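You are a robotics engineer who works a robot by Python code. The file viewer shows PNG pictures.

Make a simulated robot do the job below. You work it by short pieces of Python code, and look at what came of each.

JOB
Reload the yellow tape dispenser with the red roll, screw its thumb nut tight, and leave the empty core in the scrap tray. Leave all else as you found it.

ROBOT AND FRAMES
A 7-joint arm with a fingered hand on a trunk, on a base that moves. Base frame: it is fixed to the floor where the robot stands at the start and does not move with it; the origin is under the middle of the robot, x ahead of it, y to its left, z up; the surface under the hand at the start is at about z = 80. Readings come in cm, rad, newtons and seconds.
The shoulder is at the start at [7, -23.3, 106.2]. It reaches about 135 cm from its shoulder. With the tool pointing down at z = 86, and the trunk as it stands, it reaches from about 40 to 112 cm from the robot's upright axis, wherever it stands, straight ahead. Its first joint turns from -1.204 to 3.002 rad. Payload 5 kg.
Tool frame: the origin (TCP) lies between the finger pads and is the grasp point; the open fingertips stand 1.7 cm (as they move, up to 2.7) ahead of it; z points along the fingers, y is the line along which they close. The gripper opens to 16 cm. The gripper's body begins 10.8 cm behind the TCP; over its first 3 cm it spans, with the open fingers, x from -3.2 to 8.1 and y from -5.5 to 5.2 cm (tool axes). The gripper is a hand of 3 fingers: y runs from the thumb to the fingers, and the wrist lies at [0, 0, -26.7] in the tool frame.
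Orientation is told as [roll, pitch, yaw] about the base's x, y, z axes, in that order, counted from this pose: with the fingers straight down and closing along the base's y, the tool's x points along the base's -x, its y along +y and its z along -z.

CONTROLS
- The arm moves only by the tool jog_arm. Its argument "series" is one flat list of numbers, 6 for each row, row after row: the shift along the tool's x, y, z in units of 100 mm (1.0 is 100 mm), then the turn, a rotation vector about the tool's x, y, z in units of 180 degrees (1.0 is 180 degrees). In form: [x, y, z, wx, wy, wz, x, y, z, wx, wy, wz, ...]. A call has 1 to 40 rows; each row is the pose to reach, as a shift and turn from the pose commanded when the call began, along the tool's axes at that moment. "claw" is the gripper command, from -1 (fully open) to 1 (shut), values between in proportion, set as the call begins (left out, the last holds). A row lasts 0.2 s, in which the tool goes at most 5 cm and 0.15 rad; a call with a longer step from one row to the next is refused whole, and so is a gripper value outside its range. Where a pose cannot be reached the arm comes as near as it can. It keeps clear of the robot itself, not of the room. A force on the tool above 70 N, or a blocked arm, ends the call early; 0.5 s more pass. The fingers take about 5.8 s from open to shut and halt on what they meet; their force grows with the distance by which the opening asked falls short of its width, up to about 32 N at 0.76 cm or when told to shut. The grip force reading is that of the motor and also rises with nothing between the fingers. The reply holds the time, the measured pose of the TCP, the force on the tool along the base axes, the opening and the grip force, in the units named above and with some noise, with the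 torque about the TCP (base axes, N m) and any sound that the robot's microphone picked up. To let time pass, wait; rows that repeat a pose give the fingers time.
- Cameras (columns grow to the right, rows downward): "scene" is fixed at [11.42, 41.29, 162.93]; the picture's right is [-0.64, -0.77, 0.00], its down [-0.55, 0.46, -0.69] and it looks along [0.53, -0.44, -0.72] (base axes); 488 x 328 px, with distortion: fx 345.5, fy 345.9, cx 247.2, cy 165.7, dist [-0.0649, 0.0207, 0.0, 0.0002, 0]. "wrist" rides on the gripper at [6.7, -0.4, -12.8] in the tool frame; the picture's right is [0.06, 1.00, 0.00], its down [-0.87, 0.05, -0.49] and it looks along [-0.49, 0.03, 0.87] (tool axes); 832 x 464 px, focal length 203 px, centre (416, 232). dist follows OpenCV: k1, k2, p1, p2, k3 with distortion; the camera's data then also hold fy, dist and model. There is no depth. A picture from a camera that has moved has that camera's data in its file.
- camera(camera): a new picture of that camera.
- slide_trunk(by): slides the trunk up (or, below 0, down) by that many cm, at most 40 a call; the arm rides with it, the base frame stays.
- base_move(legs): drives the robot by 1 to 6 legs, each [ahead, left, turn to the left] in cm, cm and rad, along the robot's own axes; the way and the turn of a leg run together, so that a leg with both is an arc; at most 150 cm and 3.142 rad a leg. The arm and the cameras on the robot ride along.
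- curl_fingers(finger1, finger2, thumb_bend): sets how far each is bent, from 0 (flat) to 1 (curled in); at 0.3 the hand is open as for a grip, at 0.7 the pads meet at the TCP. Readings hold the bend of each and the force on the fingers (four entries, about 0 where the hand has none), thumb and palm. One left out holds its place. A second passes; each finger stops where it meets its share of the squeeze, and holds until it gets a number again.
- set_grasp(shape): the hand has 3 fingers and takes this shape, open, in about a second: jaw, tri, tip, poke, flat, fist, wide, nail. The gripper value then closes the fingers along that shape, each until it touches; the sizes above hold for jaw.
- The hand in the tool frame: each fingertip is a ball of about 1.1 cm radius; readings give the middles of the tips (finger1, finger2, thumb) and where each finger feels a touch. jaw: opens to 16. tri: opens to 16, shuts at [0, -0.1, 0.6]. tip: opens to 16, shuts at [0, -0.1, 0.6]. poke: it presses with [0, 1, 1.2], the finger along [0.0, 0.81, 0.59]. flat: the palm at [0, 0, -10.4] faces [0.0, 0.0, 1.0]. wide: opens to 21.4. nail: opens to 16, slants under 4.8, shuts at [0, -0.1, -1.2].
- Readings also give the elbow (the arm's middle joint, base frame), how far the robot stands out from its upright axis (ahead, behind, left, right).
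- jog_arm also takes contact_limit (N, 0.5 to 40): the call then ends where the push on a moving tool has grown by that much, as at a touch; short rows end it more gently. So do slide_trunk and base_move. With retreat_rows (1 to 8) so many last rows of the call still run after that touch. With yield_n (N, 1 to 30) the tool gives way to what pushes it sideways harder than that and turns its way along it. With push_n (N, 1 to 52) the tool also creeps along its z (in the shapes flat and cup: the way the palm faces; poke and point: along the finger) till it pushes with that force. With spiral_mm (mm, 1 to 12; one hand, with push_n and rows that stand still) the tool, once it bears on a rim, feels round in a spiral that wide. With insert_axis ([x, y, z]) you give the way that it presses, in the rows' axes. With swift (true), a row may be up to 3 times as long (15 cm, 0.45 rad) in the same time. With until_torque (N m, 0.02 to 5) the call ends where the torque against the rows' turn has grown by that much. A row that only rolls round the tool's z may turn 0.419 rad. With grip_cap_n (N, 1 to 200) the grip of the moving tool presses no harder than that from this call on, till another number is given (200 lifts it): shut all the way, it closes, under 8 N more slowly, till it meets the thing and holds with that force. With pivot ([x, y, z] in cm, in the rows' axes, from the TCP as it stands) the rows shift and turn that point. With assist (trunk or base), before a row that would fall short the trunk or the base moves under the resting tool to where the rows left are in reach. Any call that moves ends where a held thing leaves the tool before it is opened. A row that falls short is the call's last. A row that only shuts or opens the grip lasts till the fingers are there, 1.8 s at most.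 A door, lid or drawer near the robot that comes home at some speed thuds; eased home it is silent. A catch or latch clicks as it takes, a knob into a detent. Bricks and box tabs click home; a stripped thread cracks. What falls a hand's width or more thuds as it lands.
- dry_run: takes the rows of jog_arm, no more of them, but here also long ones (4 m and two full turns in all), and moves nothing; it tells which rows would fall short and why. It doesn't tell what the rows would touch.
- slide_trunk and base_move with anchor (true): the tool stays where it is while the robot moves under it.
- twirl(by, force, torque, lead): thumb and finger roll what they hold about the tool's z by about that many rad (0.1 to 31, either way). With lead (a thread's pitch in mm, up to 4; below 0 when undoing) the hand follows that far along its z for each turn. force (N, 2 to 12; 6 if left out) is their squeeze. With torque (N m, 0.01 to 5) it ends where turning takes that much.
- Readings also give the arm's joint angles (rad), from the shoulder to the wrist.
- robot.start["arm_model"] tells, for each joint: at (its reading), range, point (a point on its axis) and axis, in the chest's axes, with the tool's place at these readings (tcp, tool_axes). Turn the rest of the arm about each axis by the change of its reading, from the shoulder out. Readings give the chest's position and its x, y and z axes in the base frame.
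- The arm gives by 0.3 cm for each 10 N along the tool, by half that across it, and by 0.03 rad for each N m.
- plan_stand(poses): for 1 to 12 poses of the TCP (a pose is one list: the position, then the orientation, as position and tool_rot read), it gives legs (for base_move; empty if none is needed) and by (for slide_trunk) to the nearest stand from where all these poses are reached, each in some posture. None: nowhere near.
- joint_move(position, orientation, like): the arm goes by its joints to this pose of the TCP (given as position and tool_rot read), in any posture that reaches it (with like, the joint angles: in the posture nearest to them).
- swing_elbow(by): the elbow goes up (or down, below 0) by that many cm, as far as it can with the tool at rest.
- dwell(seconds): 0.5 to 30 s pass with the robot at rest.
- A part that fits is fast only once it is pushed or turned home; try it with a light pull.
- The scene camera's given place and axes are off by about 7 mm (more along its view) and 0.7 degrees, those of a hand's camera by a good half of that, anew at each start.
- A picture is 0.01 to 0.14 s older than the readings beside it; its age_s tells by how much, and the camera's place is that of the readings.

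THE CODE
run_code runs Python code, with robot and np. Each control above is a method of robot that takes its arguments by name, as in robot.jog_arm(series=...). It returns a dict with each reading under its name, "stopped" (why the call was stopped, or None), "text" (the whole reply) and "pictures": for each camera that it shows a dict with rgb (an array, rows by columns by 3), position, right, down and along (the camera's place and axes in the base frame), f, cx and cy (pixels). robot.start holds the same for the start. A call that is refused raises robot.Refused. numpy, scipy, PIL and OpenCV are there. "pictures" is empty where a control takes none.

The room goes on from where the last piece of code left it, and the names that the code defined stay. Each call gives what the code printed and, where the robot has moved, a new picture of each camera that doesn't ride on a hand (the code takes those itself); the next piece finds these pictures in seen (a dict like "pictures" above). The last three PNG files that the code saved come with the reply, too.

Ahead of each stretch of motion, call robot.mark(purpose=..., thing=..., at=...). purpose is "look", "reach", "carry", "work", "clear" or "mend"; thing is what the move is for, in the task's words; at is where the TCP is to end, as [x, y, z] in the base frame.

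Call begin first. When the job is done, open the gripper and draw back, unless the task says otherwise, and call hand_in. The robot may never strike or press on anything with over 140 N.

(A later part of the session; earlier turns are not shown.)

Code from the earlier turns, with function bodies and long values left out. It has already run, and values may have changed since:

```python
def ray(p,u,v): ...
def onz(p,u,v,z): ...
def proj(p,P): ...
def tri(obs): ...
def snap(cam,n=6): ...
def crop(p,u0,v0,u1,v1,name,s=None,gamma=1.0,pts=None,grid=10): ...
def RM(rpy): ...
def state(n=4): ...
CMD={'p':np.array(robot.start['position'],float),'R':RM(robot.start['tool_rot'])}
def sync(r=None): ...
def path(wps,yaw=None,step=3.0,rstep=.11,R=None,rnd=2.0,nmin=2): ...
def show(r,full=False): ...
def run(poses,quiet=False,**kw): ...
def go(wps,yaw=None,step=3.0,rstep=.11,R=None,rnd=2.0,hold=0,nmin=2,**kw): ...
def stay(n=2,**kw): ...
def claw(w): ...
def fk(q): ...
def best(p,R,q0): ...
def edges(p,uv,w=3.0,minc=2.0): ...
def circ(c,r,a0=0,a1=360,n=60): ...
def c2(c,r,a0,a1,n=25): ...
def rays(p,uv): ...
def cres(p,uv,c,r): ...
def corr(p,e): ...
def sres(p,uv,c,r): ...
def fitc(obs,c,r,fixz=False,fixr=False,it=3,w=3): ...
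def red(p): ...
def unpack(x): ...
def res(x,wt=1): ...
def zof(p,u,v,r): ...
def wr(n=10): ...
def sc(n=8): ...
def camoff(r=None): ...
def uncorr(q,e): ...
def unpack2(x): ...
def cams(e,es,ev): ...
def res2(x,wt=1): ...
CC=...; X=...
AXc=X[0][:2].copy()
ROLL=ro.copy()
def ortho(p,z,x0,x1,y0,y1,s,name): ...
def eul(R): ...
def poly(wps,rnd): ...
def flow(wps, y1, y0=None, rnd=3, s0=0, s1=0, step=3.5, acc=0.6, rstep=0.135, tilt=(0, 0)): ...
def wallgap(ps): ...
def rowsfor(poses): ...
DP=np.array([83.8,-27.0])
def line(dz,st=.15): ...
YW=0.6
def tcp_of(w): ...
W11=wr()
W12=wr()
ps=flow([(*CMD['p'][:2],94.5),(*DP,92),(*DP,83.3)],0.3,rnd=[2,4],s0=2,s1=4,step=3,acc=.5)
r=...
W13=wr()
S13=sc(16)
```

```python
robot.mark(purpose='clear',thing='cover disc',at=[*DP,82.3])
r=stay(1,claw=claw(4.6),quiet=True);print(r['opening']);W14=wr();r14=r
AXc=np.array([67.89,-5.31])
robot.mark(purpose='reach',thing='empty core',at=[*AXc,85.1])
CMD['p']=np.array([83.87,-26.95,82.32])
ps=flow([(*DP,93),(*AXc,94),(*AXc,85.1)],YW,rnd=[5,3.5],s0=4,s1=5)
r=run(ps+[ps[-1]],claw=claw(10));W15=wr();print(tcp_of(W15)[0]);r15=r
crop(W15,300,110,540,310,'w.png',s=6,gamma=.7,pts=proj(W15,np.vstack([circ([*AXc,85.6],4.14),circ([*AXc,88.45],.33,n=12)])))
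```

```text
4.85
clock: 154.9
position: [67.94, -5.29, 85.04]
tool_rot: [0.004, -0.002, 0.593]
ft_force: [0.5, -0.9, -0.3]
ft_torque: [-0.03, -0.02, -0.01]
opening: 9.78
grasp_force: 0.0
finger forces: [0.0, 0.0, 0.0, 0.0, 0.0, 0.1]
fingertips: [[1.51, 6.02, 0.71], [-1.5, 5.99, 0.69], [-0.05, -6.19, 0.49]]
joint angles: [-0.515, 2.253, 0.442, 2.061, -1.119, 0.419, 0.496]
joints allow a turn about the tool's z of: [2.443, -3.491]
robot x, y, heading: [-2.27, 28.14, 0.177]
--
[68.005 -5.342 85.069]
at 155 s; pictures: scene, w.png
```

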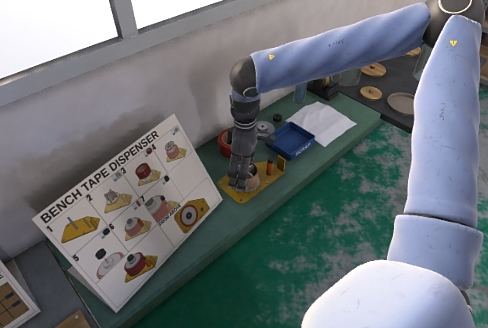

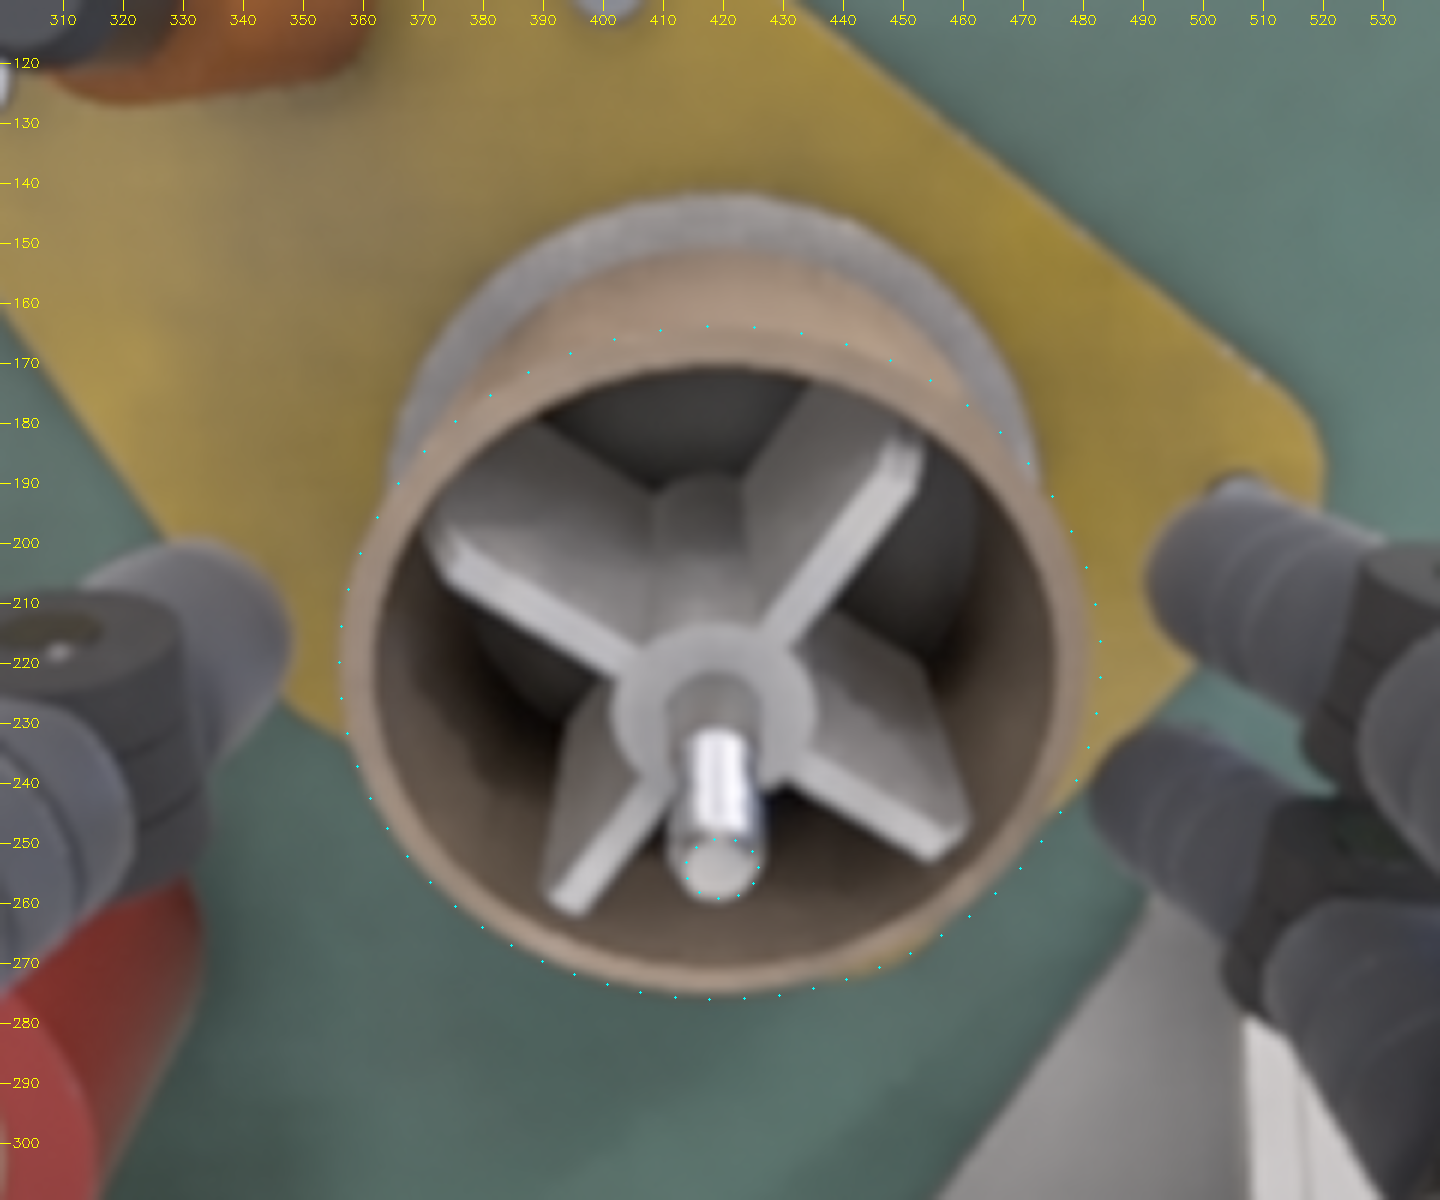

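```python
r=stay(2,claw=1,grip_cap_n=8);W16=wr();r16=r
robot.mark(purpose='carry',thing='empty core (to the scrap tray)',at=[71.65,-29.0,84.6])
r=go([CMD['p']+[0,0,3.5]],step=1.0);W17=wr();print(tcp_of(W17)[0])
crop(W17,300,110,540,310,'w.png',s=6,gamma=.7)
crop(sc(),205,115,325,210,'s.png',s=8,gamma=.7)
```

```text
clock: 157.1
position: [68.01, -5.32, 85.1]
tool_rot: [0.006, -0.002, 0.593]
ft_force: [-1.3, 3.4, -0.2]
mean force: [-0.61, 0.9, -0.02]
ft_torque: [0.06, 0.0, 0.05]
opening: 7.33
grasp_force: 8.1
finger forces: [4.3, 4.3, 0.0, 0.1, 5.2, 0.0]
fingertips: [[1.49, 4.39, 0.63], [-1.52, 4.4, 0.72], [0.07, -5.16, 0.48]]
touch: [[1.33, 3.58, 0.52], [-1.21, 3.6, 0.55], [0.01, -4.28, 0.52]]
joint angles: [-0.515, 2.253, 0.442, 2.063, -1.119, 0.421, 0.496]
joints allow a turn about the tool's z of: [2.443, -3.491]
robot x, y, heading: [-2.27, 28.14, 0.177]
--
clock: 158.6
position: [67.93, -5.29, 88.7]
tool_rot: [0.007, -0.003, 0.594]
ft_force: [-2.5, 2.6, -0.6]
ft_torque: [0.06, 0.08, 0.01]
opening: 7.34
grasp_force: 8.4
finger forces: [4.7, 4.1, 0.0, 0.0, 5.7, 0.0]
fingertips: [[1.49, 4.39, 0.63], [-1.52, 4.4, 0.72], [0.07, -5.16, 0.48]]
touch: [[1.27, 3.64, 0.62], [-1.21, 3.65, 0.53], [-0.03, -4.32, 0.46]]
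joint angles: [-0.466, 2.267, 0.447, 2.047, -1.148, 0.476, 0.482]
joints allow a turn about the tool's z of: [2.443, -3.491]
robot x, y, heading: [-2.27, 28.14, 0.177]
--
[68.011 -5.252 88.566]
at 159 s; pictures: scene, w.png, s.png
```

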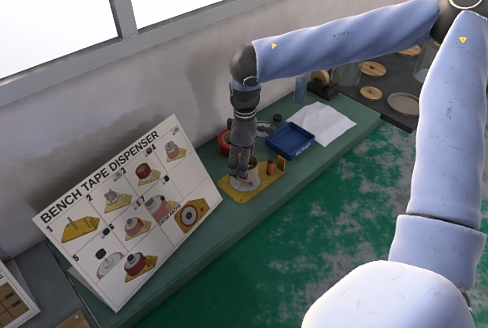

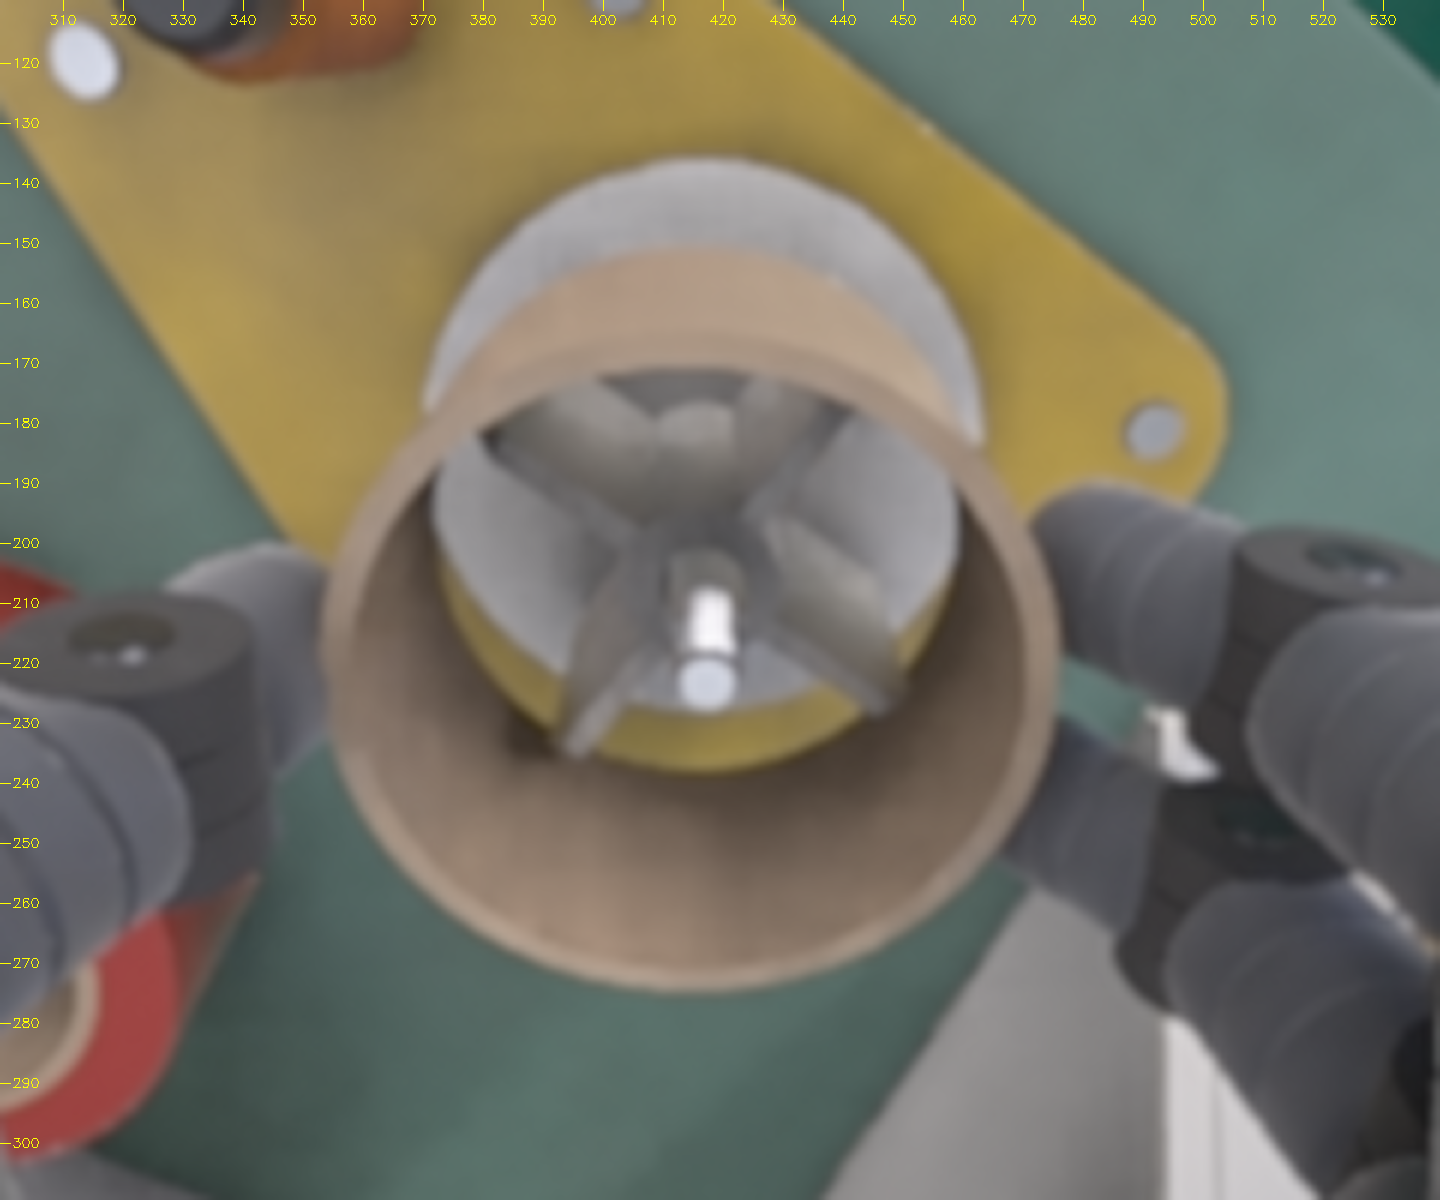

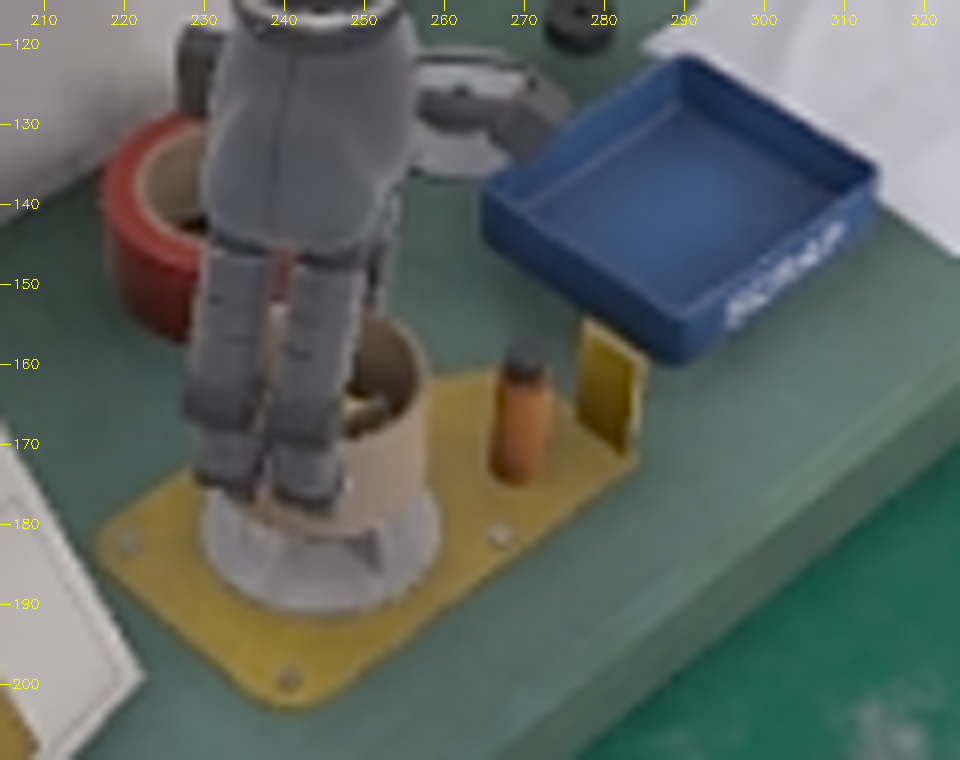

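```python
TP=np.array([71.6,-28.85]);a=CMD['p'][:2]+[-.1,.12]
ps=flow([(*a,CMD['p'][2]+.4),(*a,96.5),(*TP,95),(*TP,85.6)],0.3,rnd=[.2,3,4],s0=6,s1=4,step=3,acc=.5)
r=run(ps,quiet=True);print(r['stopped'],r['position'],r['opening'])
if not r['stopped']:
    r=run(line(-1.7,.17),contact_limit=2);CMD['p'][:2]=TP
W18=wr();print(tcp_of(W18)[0])
crop(W18,200,50,700,400,'w.png',s=3,gamma=.7,grid=50)
S18=sc(16);crop(S18,205,115,325,210,'s.png',s=10,gamma=.7)
```

```text
None [71.72, -28.79, 85.43] 7.34
clock: 164.9
position: [71.84, -28.85, 84.67]
tool_rot: [0.0, -0.001, 0.298]
ft_force: [0.1, 0.2, 1.2]
ft_torque: [0.05, -0.01, 0.01]
opening: 7.3
grasp_force: 8.4
finger forces: [3.4, 3.3, 0.0, 0.0, 7.4, 0.1]
fingertips: [[1.49, 4.35, 0.79], [-1.49, 4.29, 0.66], [0.01, -5.38, 0.54]]
touch: [[1.33, 3.43, 0.71], [-1.22, 3.39, 0.72], [0.04, -4.41, 0.5]]
joint angles: [-0.34, 2.168, 0.066, 1.765, -1.127, 0.476, 0.309]
joints allow a turn about the tool's z of: [2.793, -3.491]
robot x, y, heading: [-2.27, 28.14, 0.177]
stopped in row 8: the force on the tool changed by as much as was asked; the commanded pose now lies on the row's line, as far along as the tool got
--
[ 71.858 -28.699  84.558]
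at 165 s; pictures: scene, w.png, s.png
```

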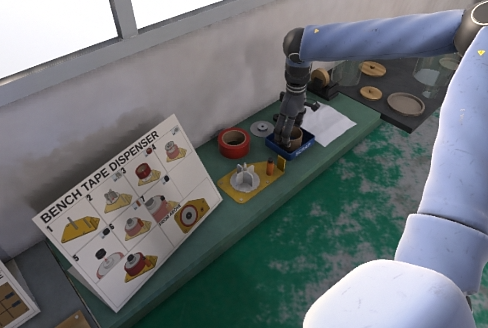

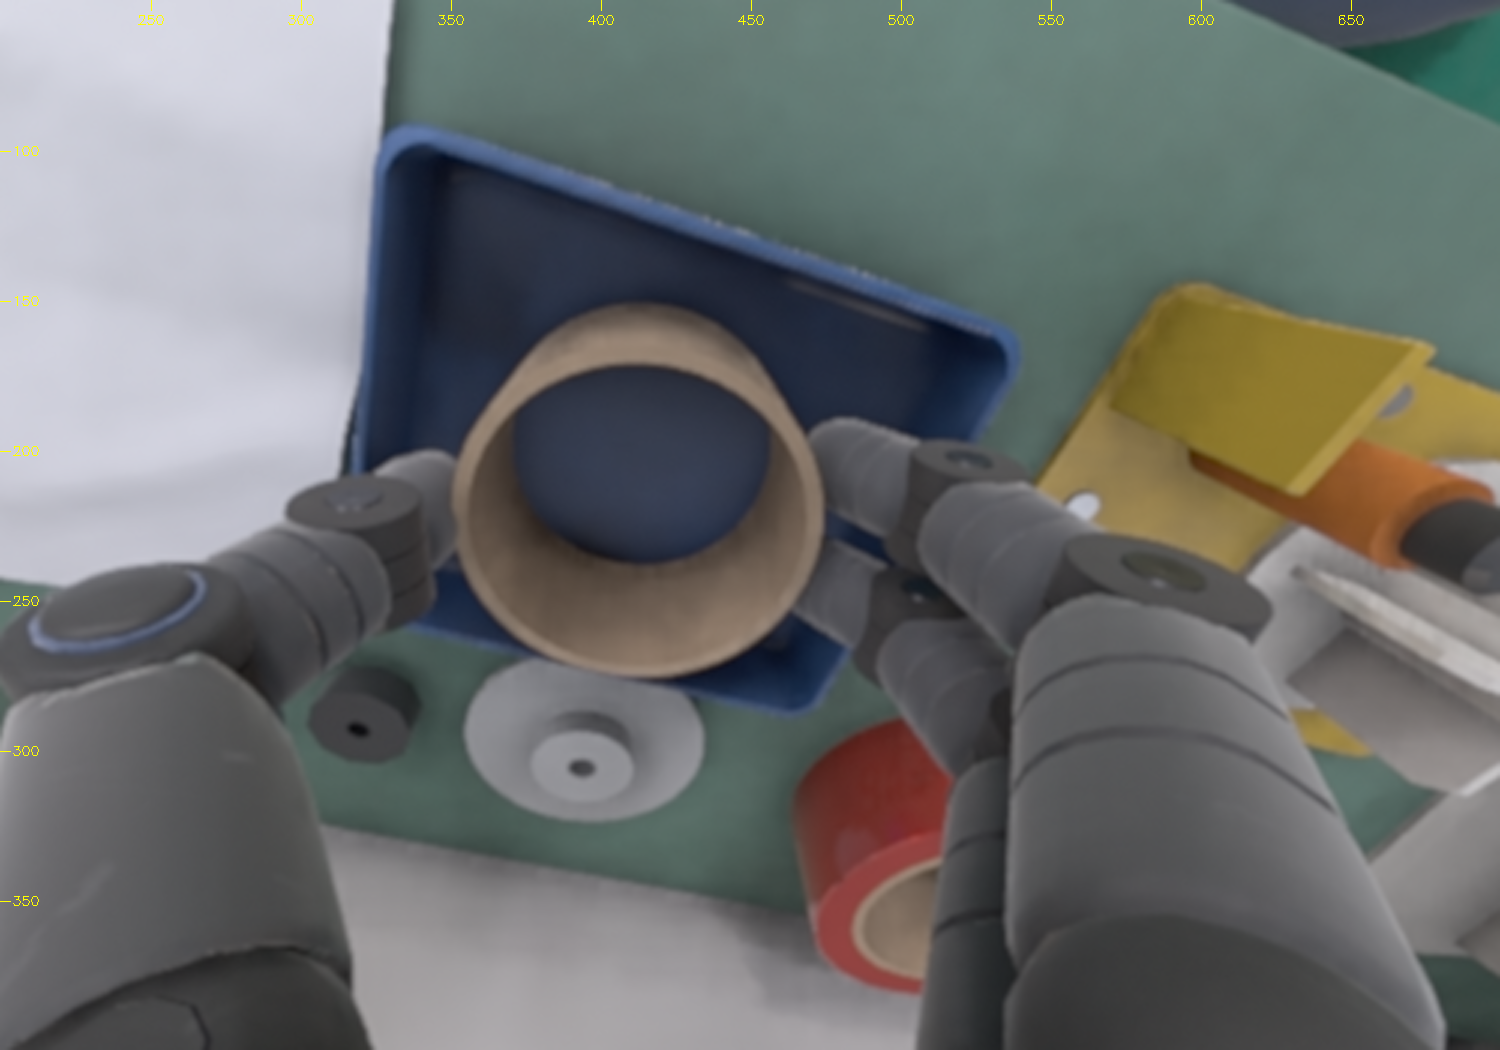

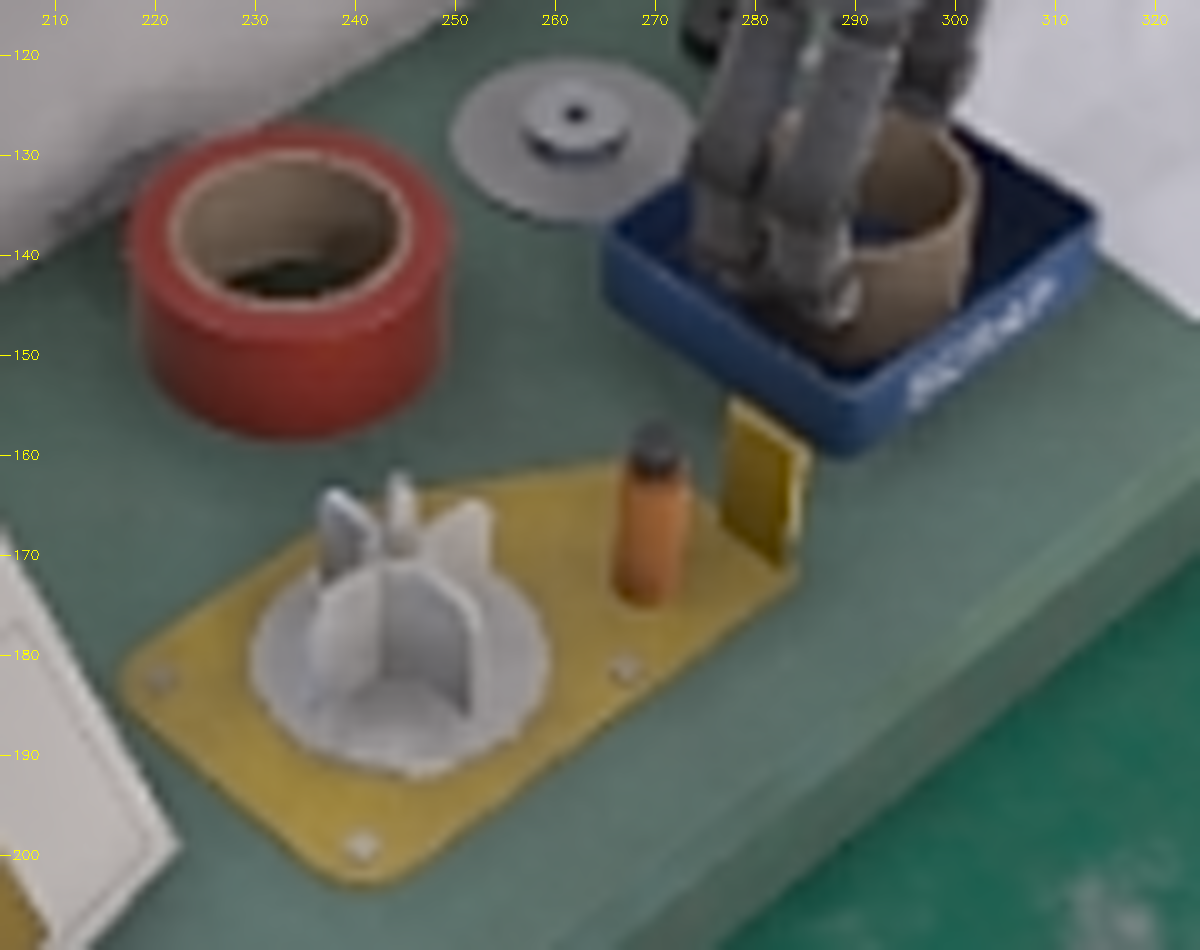

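```python
x,m,_=fitc([(red(CC[1]),-30,120),(red(CC[2]),-90,0)],ROLL[:3],5.55,fixz=True);print('roll outer',x,m)
robot.mark(purpose='clear',thing='empty core',at=[*TP,84.6])
r=stay(1,claw=claw(8.7),quiet=True);print(r['opening'],r['finger forces'])
RP=ROLL[:2]+0.2*np.array([-np.sin(YW),np.cos(YW)])-[.1,0]
robot.mark(purpose='reach',thing='red roll',at=[*RP,83.5])
ps=flow([(*TP,91.5),(*RP,91),(*RP,83.5)],YW,rnd=[3,3],s0=3,s1=4)
r=run(ps+[ps[-1]],claw=claw(12.8));W19=wr();print(tcp_of(W19)[0]);r19=r
crop(W19,280,100,560,320,'w.png',s=5,gamma=.7,pts=proj(W19,np.vstack([circ(ROLL[:3],4.14),circ(ROLL[:3],x[3])])))
```

```text
roll outer [ 82.578 -12.539  84.608   5.455] 0.11049904175899132
8.54 [0.0, 0.1, 0.1, 0.0, 0.1, 0.0]
clock: 169.8
position: [82.63, -12.28, 83.35]
tool_rot: [0.001, 0.002, 0.598]
ft_force: [-0.7, -0.8, 1.1]
ft_torque: [0.02, -0.02, 0.01]
opening: 12.8
grasp_force: 0.1
finger forces: [0.1, 0.1, 0.0, 0.0, 0.0, 0.1]
fingertips: [[1.57, 7.52, 0.62], [-1.49, 7.58, 0.64], [-0.05, -7.64, 0.5]]
joint angles: [-0.686, 2.368, 0.374, 1.665, -1.03, 0.534, 0.25]
joints allow a turn about the tool's z of: [2.793, -3.316]
robot x, y, heading: [-2.27, 28.14, 0.177]
--
[ 82.646 -12.288  83.392]
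at 170 s; pictures: scene, w.png
```

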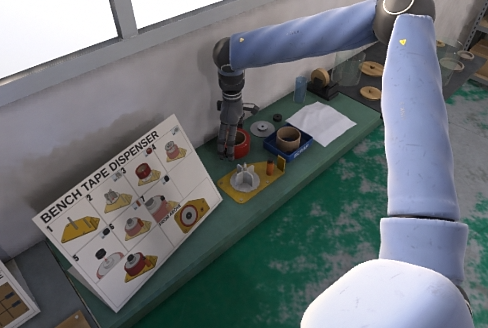

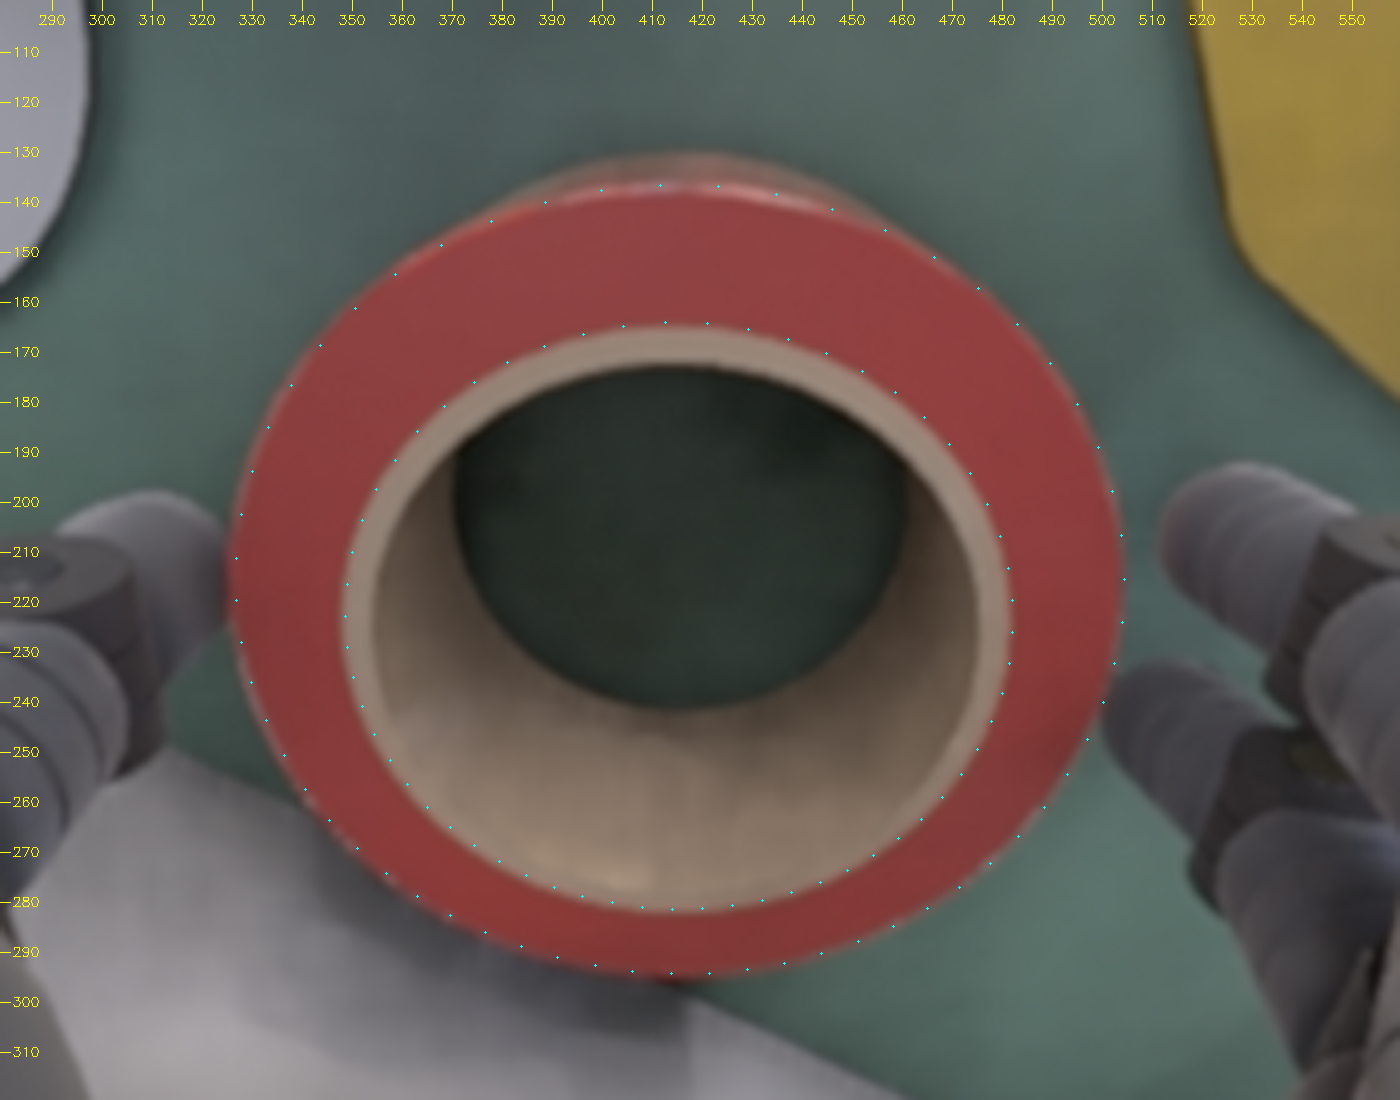

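```python
r=stay(2,claw=1,grip_cap_n=16);W20=wr()
def inhand(w,z,rad,guess,arcs=((0,360),),chan=None,wd=3):
    # circle level at height z relative to the TCP; returns its centre relative to the TCP (base axes)
    tp,_=tcp_of(w);q=chan(w) if chan else w
    x,m,_=fitc([(q,*a) for a in arcs],tp+[*guess,z],rad,fixr=True,w=wd);return x[:3]-tp,m
off,m=inhand(W20,1.25,4.14,(.15,-.27),chan=red,wd=5);print(off,m)
HPp=AXc-off[:2]
if r['opening']>9 and m<.3:
    robot.mark(purpose='carry',thing='red roll (onto the hub)',at=[*HPp,84.3])
    ps=flow([(*RP,94.5),(*HPp,94.5),(*HPp,90.2)],YW,rnd=[3,2],step=2.5,acc=.5)
    r=run(ps+[ps[-1]]);W21=wr();print(tcp_of(W21)[0])
    print(inhand(W21,1.25,4.14,off[:2],chan=red))
    crop(W21,280,80,560,320,'w.png',s=5,gamma=.7,pts=proj(W21,np.vstack([circ([*AXc,85.75],1.1,n=20),circ([*AXc,88.45],.33,n=12),X])))
```

```text
clock: 171.8
position: [82.61, -12.29, 83.38]
tool_rot: [0.001, 0.0, 0.598]
ft_force: [0.1, -0.8, 0.2]
mean force: [0.11, -0.06, 0.3]
ft_torque: [-0.01, -0.01, 0.01]
opening: 9.78
grasp_force: 16.5
finger forces: [8.9, 8.2, 0.0, 0.1, 17.3, 0.0]
fingertips: [[1.56, 5.85, 0.62], [-1.45, 5.76, 0.62], [0.06, -6.6, 0.46]]
touch: [[1.24, 5.1, 0.56], [-1.3, 5.02, 0.63], [-0.01, -5.68, 0.29]]
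joint angles: [-0.684, 2.368, 0.374, 1.667, -1.03, 0.534, 0.25]
joints allow a turn about the tool's z of: [2.793, -3.316]
robot x, y, heading: [-2.27, 28.14, 0.177]
--
[ 0.033 -0.271  1.212] 0.04924259208325164
clock: 175.5
position: [67.87, -5.08, 90.22]
tool_rot: [0.001, 0.0, 0.598]
ft_force: [-0.1, -0.3, -1.9]
ft_torque: [0.0, -0.01, -0.02]
opening: 9.72
grasp_force: 16.3
finger forces: [8.9, 8.3, 0.0, 0.0, 17.3, 0.0]
fingertips: [[1.56, 5.85, 0.62], [-1.52, 5.69, 0.54], [0.06, -6.6, 0.46]]
touch: [[1.33, 5.03, 0.59], [-1.24, 5.02, 0.6], [0.05, -5.69, 0.18]]
joint angles: [-0.431, 2.304, 0.415, 2.046, -1.127, 0.508, 0.482]
joints allow a turn about the tool's z of: [2.443, -3.491]
robot x, y, heading: [-2.27, 28.14, 0.177]
--
[68.083 -4.964 90.067]
(array([ 0.034, -0.279,  1.189]), 0.026604267820909556)
at 176 s; pictures: scene, w.png
```

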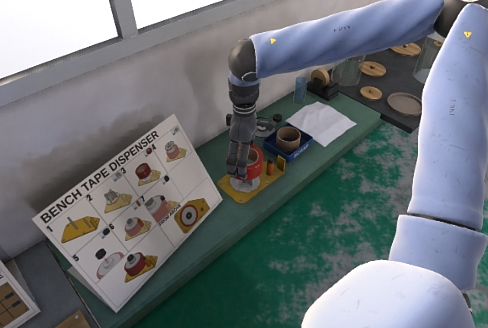

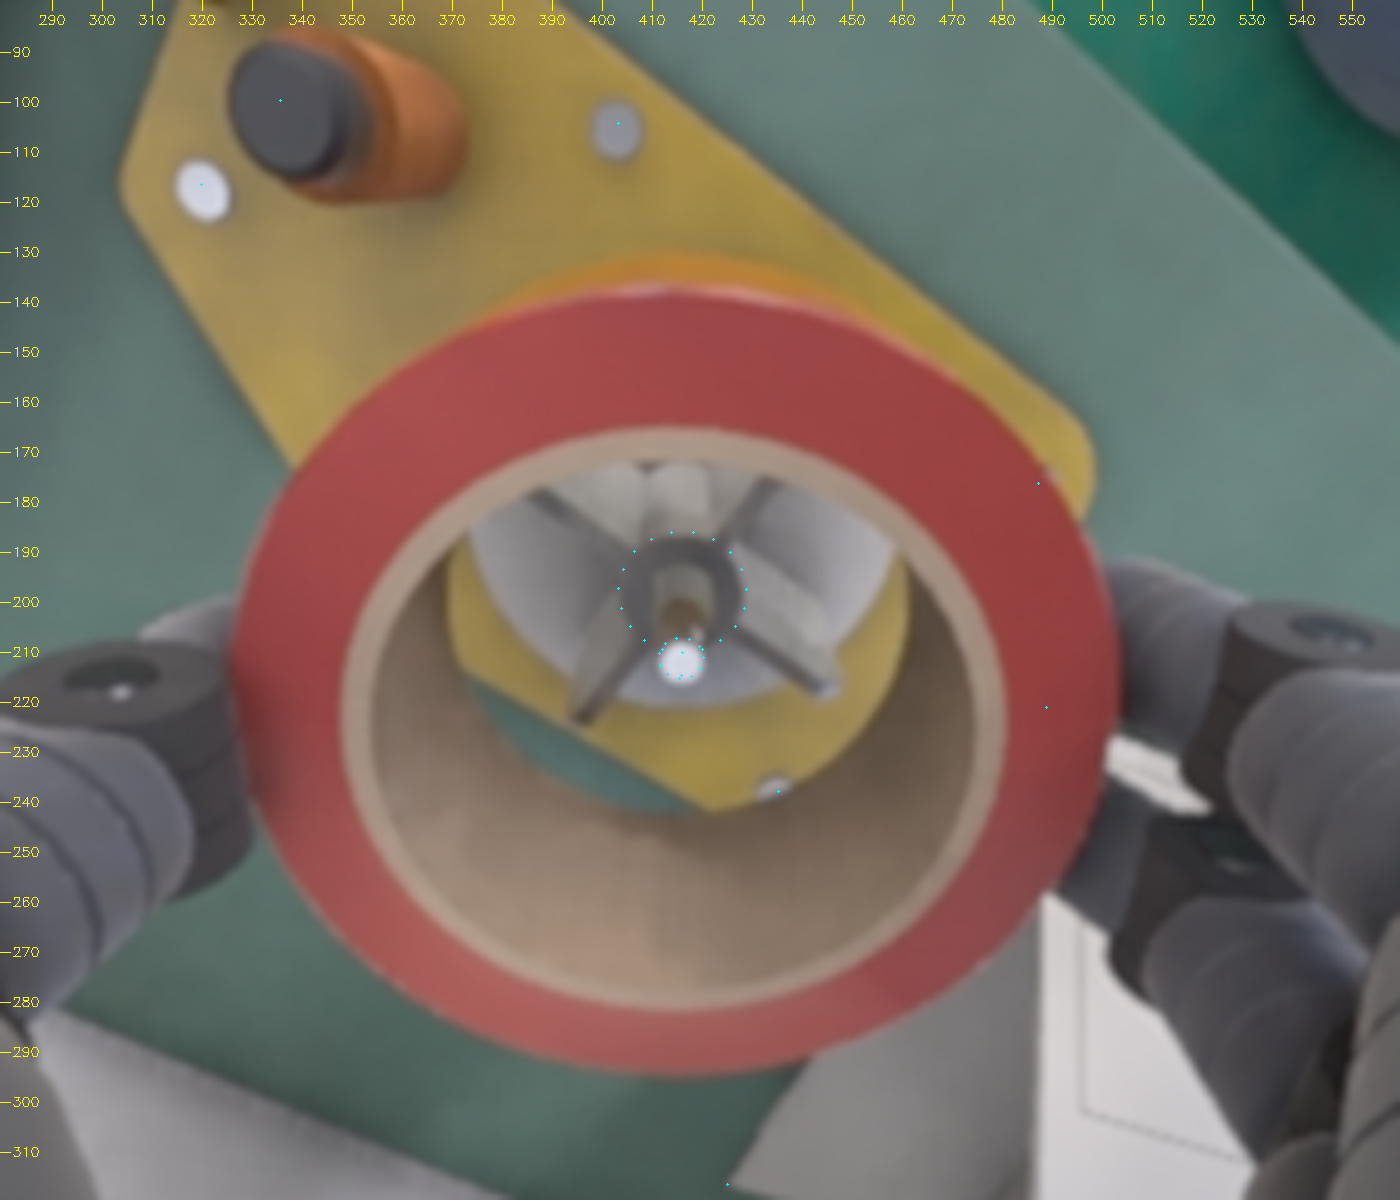

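```python
tp=tcp_of(W21)[0];sp=onz(W21,415.9,212.1,88.42);d=(sp-tp)[:2]-[.034,-.279];print(sp,d)
p0=CMD['p'].copy();tgt=p0[:2]+d
zs=np.r_[np.arange(89.9,84.9,-.35),np.arange(84.8,83.7,-.15)]
ps=[(np.array([*(p0[:2]+d*min(1,(k+1)/2)),z]),CMD['R']) for k,z in enumerate(zs)]
r=run(ps,contact_limit=6);CMD['p'][:2]=tgt
W22=wr();print(tcp_of(W22)[0]);print(inhand(W22,1.25,4.14,off[:2],chan=red))
crop(W22,280,80,560,320,'w.png',s=5,gamma=.7)
crop(sc(),205,115,325,210,'s.png',s=8,gamma=.7)
```

```text
[67.955 -5.247 88.42 ] [-0.162 -0.004]
clock: 180.6
position: [67.87, -4.91, 84.21]
tool_rot: [-0.001, 0.0, 0.598]
ft_force: [-0.3, 1.4, -0.1]
ft_torque: [-0.06, 0.01, 0.01]
opening: 9.69
grasp_force: 16.1
finger forces: [8.9, 8.6, 0.0, 0.0, 18.0, 0.0]
fingertips: [[1.44, 5.83, 0.57], [-1.52, 5.69, 0.54], [0.06, -6.6, 0.46]]
touch: [[1.25, 5.07, 0.58], [-1.29, 5.07, 0.58], [-0.03, -5.72, 0.22]]
joint angles: [-0.515, 2.276, 0.412, 2.073, -1.079, 0.41, 0.513]
joints allow a turn about the tool's z of: [2.443, -3.491]
robot x, y, heading: [-2.27, 28.14, 0.177]
stopped in row 23: the force on the tool changed by as much as was asked; the commanded pose now lies on the row's line, as far along as the tool got
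--
[67.866 -5.02  84.235]
(array([ 0.058, -0.306,  1.217]), 0.015178775110144795)
at 181 s; pictures: scene, w.png, s.png
```

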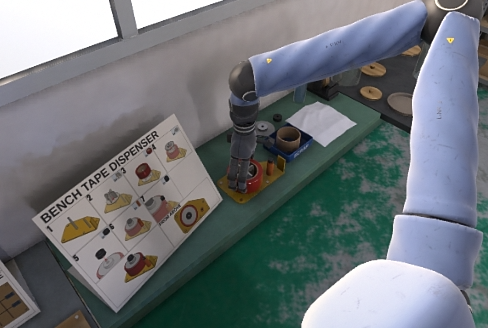

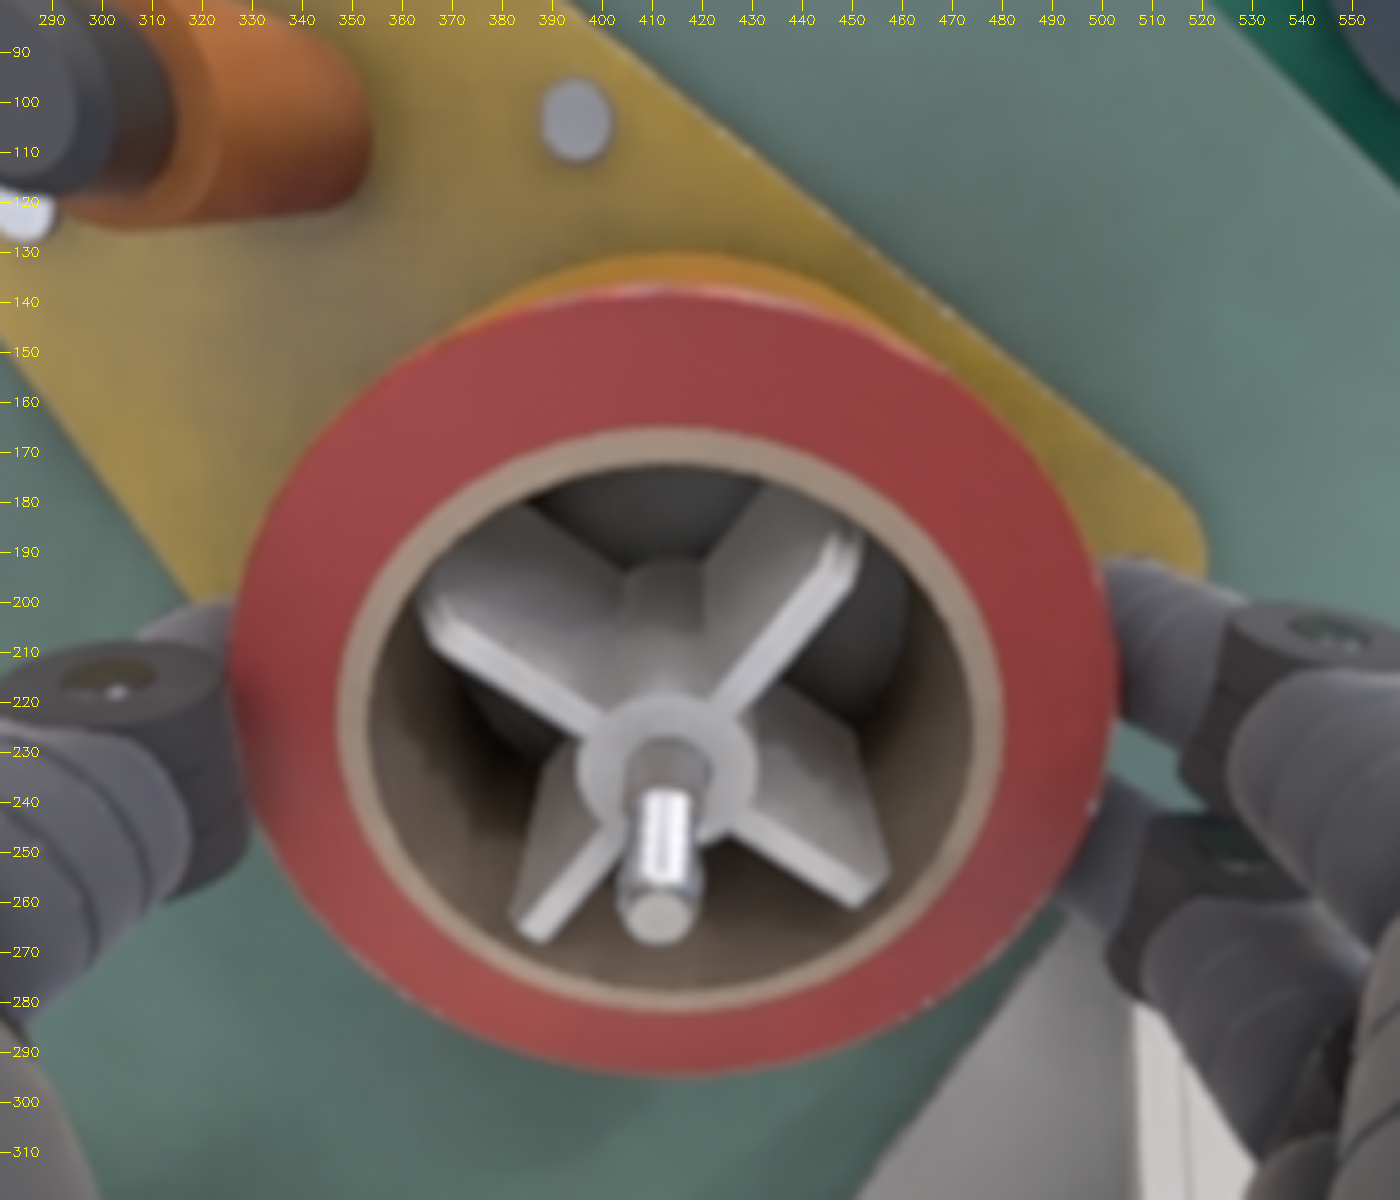

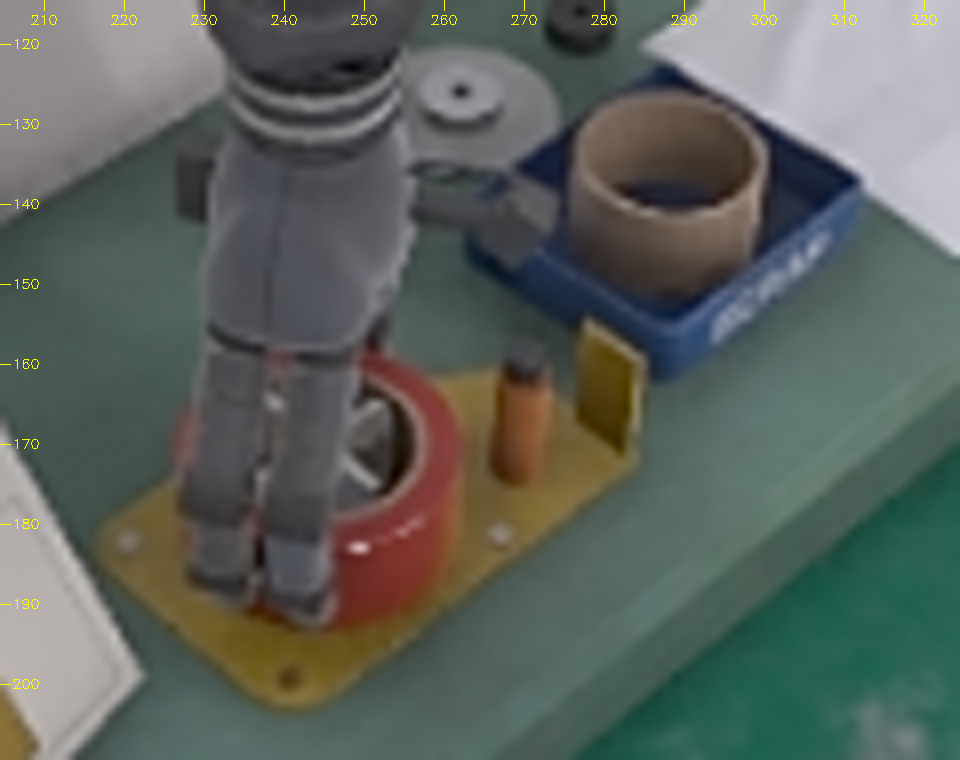

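```python
robot.mark(purpose='clear',thing='red roll',at=[*tgt,89])
r=stay(1,claw=claw(11.8),quiet=True);print(r['opening'],r['finger forces'])
r=go([(*tgt,89.5)],step=2.5,quiet=True);W23=wr()
print('disc',fitc([(W14,-50,10),(W14,150,250)],[*DP,80.35],4.63,fixr=True)[:2],tcp_of(W14)[0],r14['position'])
DP2=np.array([83.85,-26.9])
robot.mark(purpose='reach',thing='cover disc',at=[*DP2,82.3])
ps=flow([(*tgt,93),(*DP2,92),(*DP2,83.3)],0.3,rnd=[2,4],s0=2,s1=4,step=3)
r=run(ps+[ps[-1]],claw=claw(4.8));W24=wr();print(tcp_of(W24)[0])
o,m=inhand(W24,-2.95,4.63,(0,-.1),arcs=((-50,30),(150,250)));print(o,m)
crop(W24,290,100,550,300,'w.png',s=5,gamma=.7)
S24=sc(16);crop(S24,205,115,325,210,'s.png',s=10,gamma=.7)
```

```text
11.78 [0.0, 0.0, 0.0, 0.0, 0.1, 0.0]
disc (array([ 83.986, -27.061,  80.121,   4.63 ]), 0.08432171300819041) [ 84.033 -26.969  82.182] [83.96, -26.86, 82.42]
clock: 187.2
position: [83.88, -26.66, 83.26]
tool_rot: [0.002, 0.005, 0.308]
ft_force: [-1.0, -0.6, 0.1]
ft_torque: [-0.01, 0.05, -0.01]
opening: 4.82
grasp_force: 0.1
finger forces: [0.0, 0.1, 0.0, 0.0, 0.0, 0.1]
fingertips: [[1.52, 3.43, 0.6], [-1.56, 3.42, 0.6], [0.02, -3.64, 0.55]]
joint angles: [-0.672, 2.286, 0.267, 1.478, -1.08, 0.581, 0.269]
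joints allow a turn about the tool's z of: [2.793, -3.491]
robot x, y, heading: [-2.27, 28.14, 0.177]
--
[ 83.934 -26.754  83.291]
[-0.009 -0.287 -3.073] 0.09266386690183329
at 187 s; pictures: scene, w.png, s.png
```

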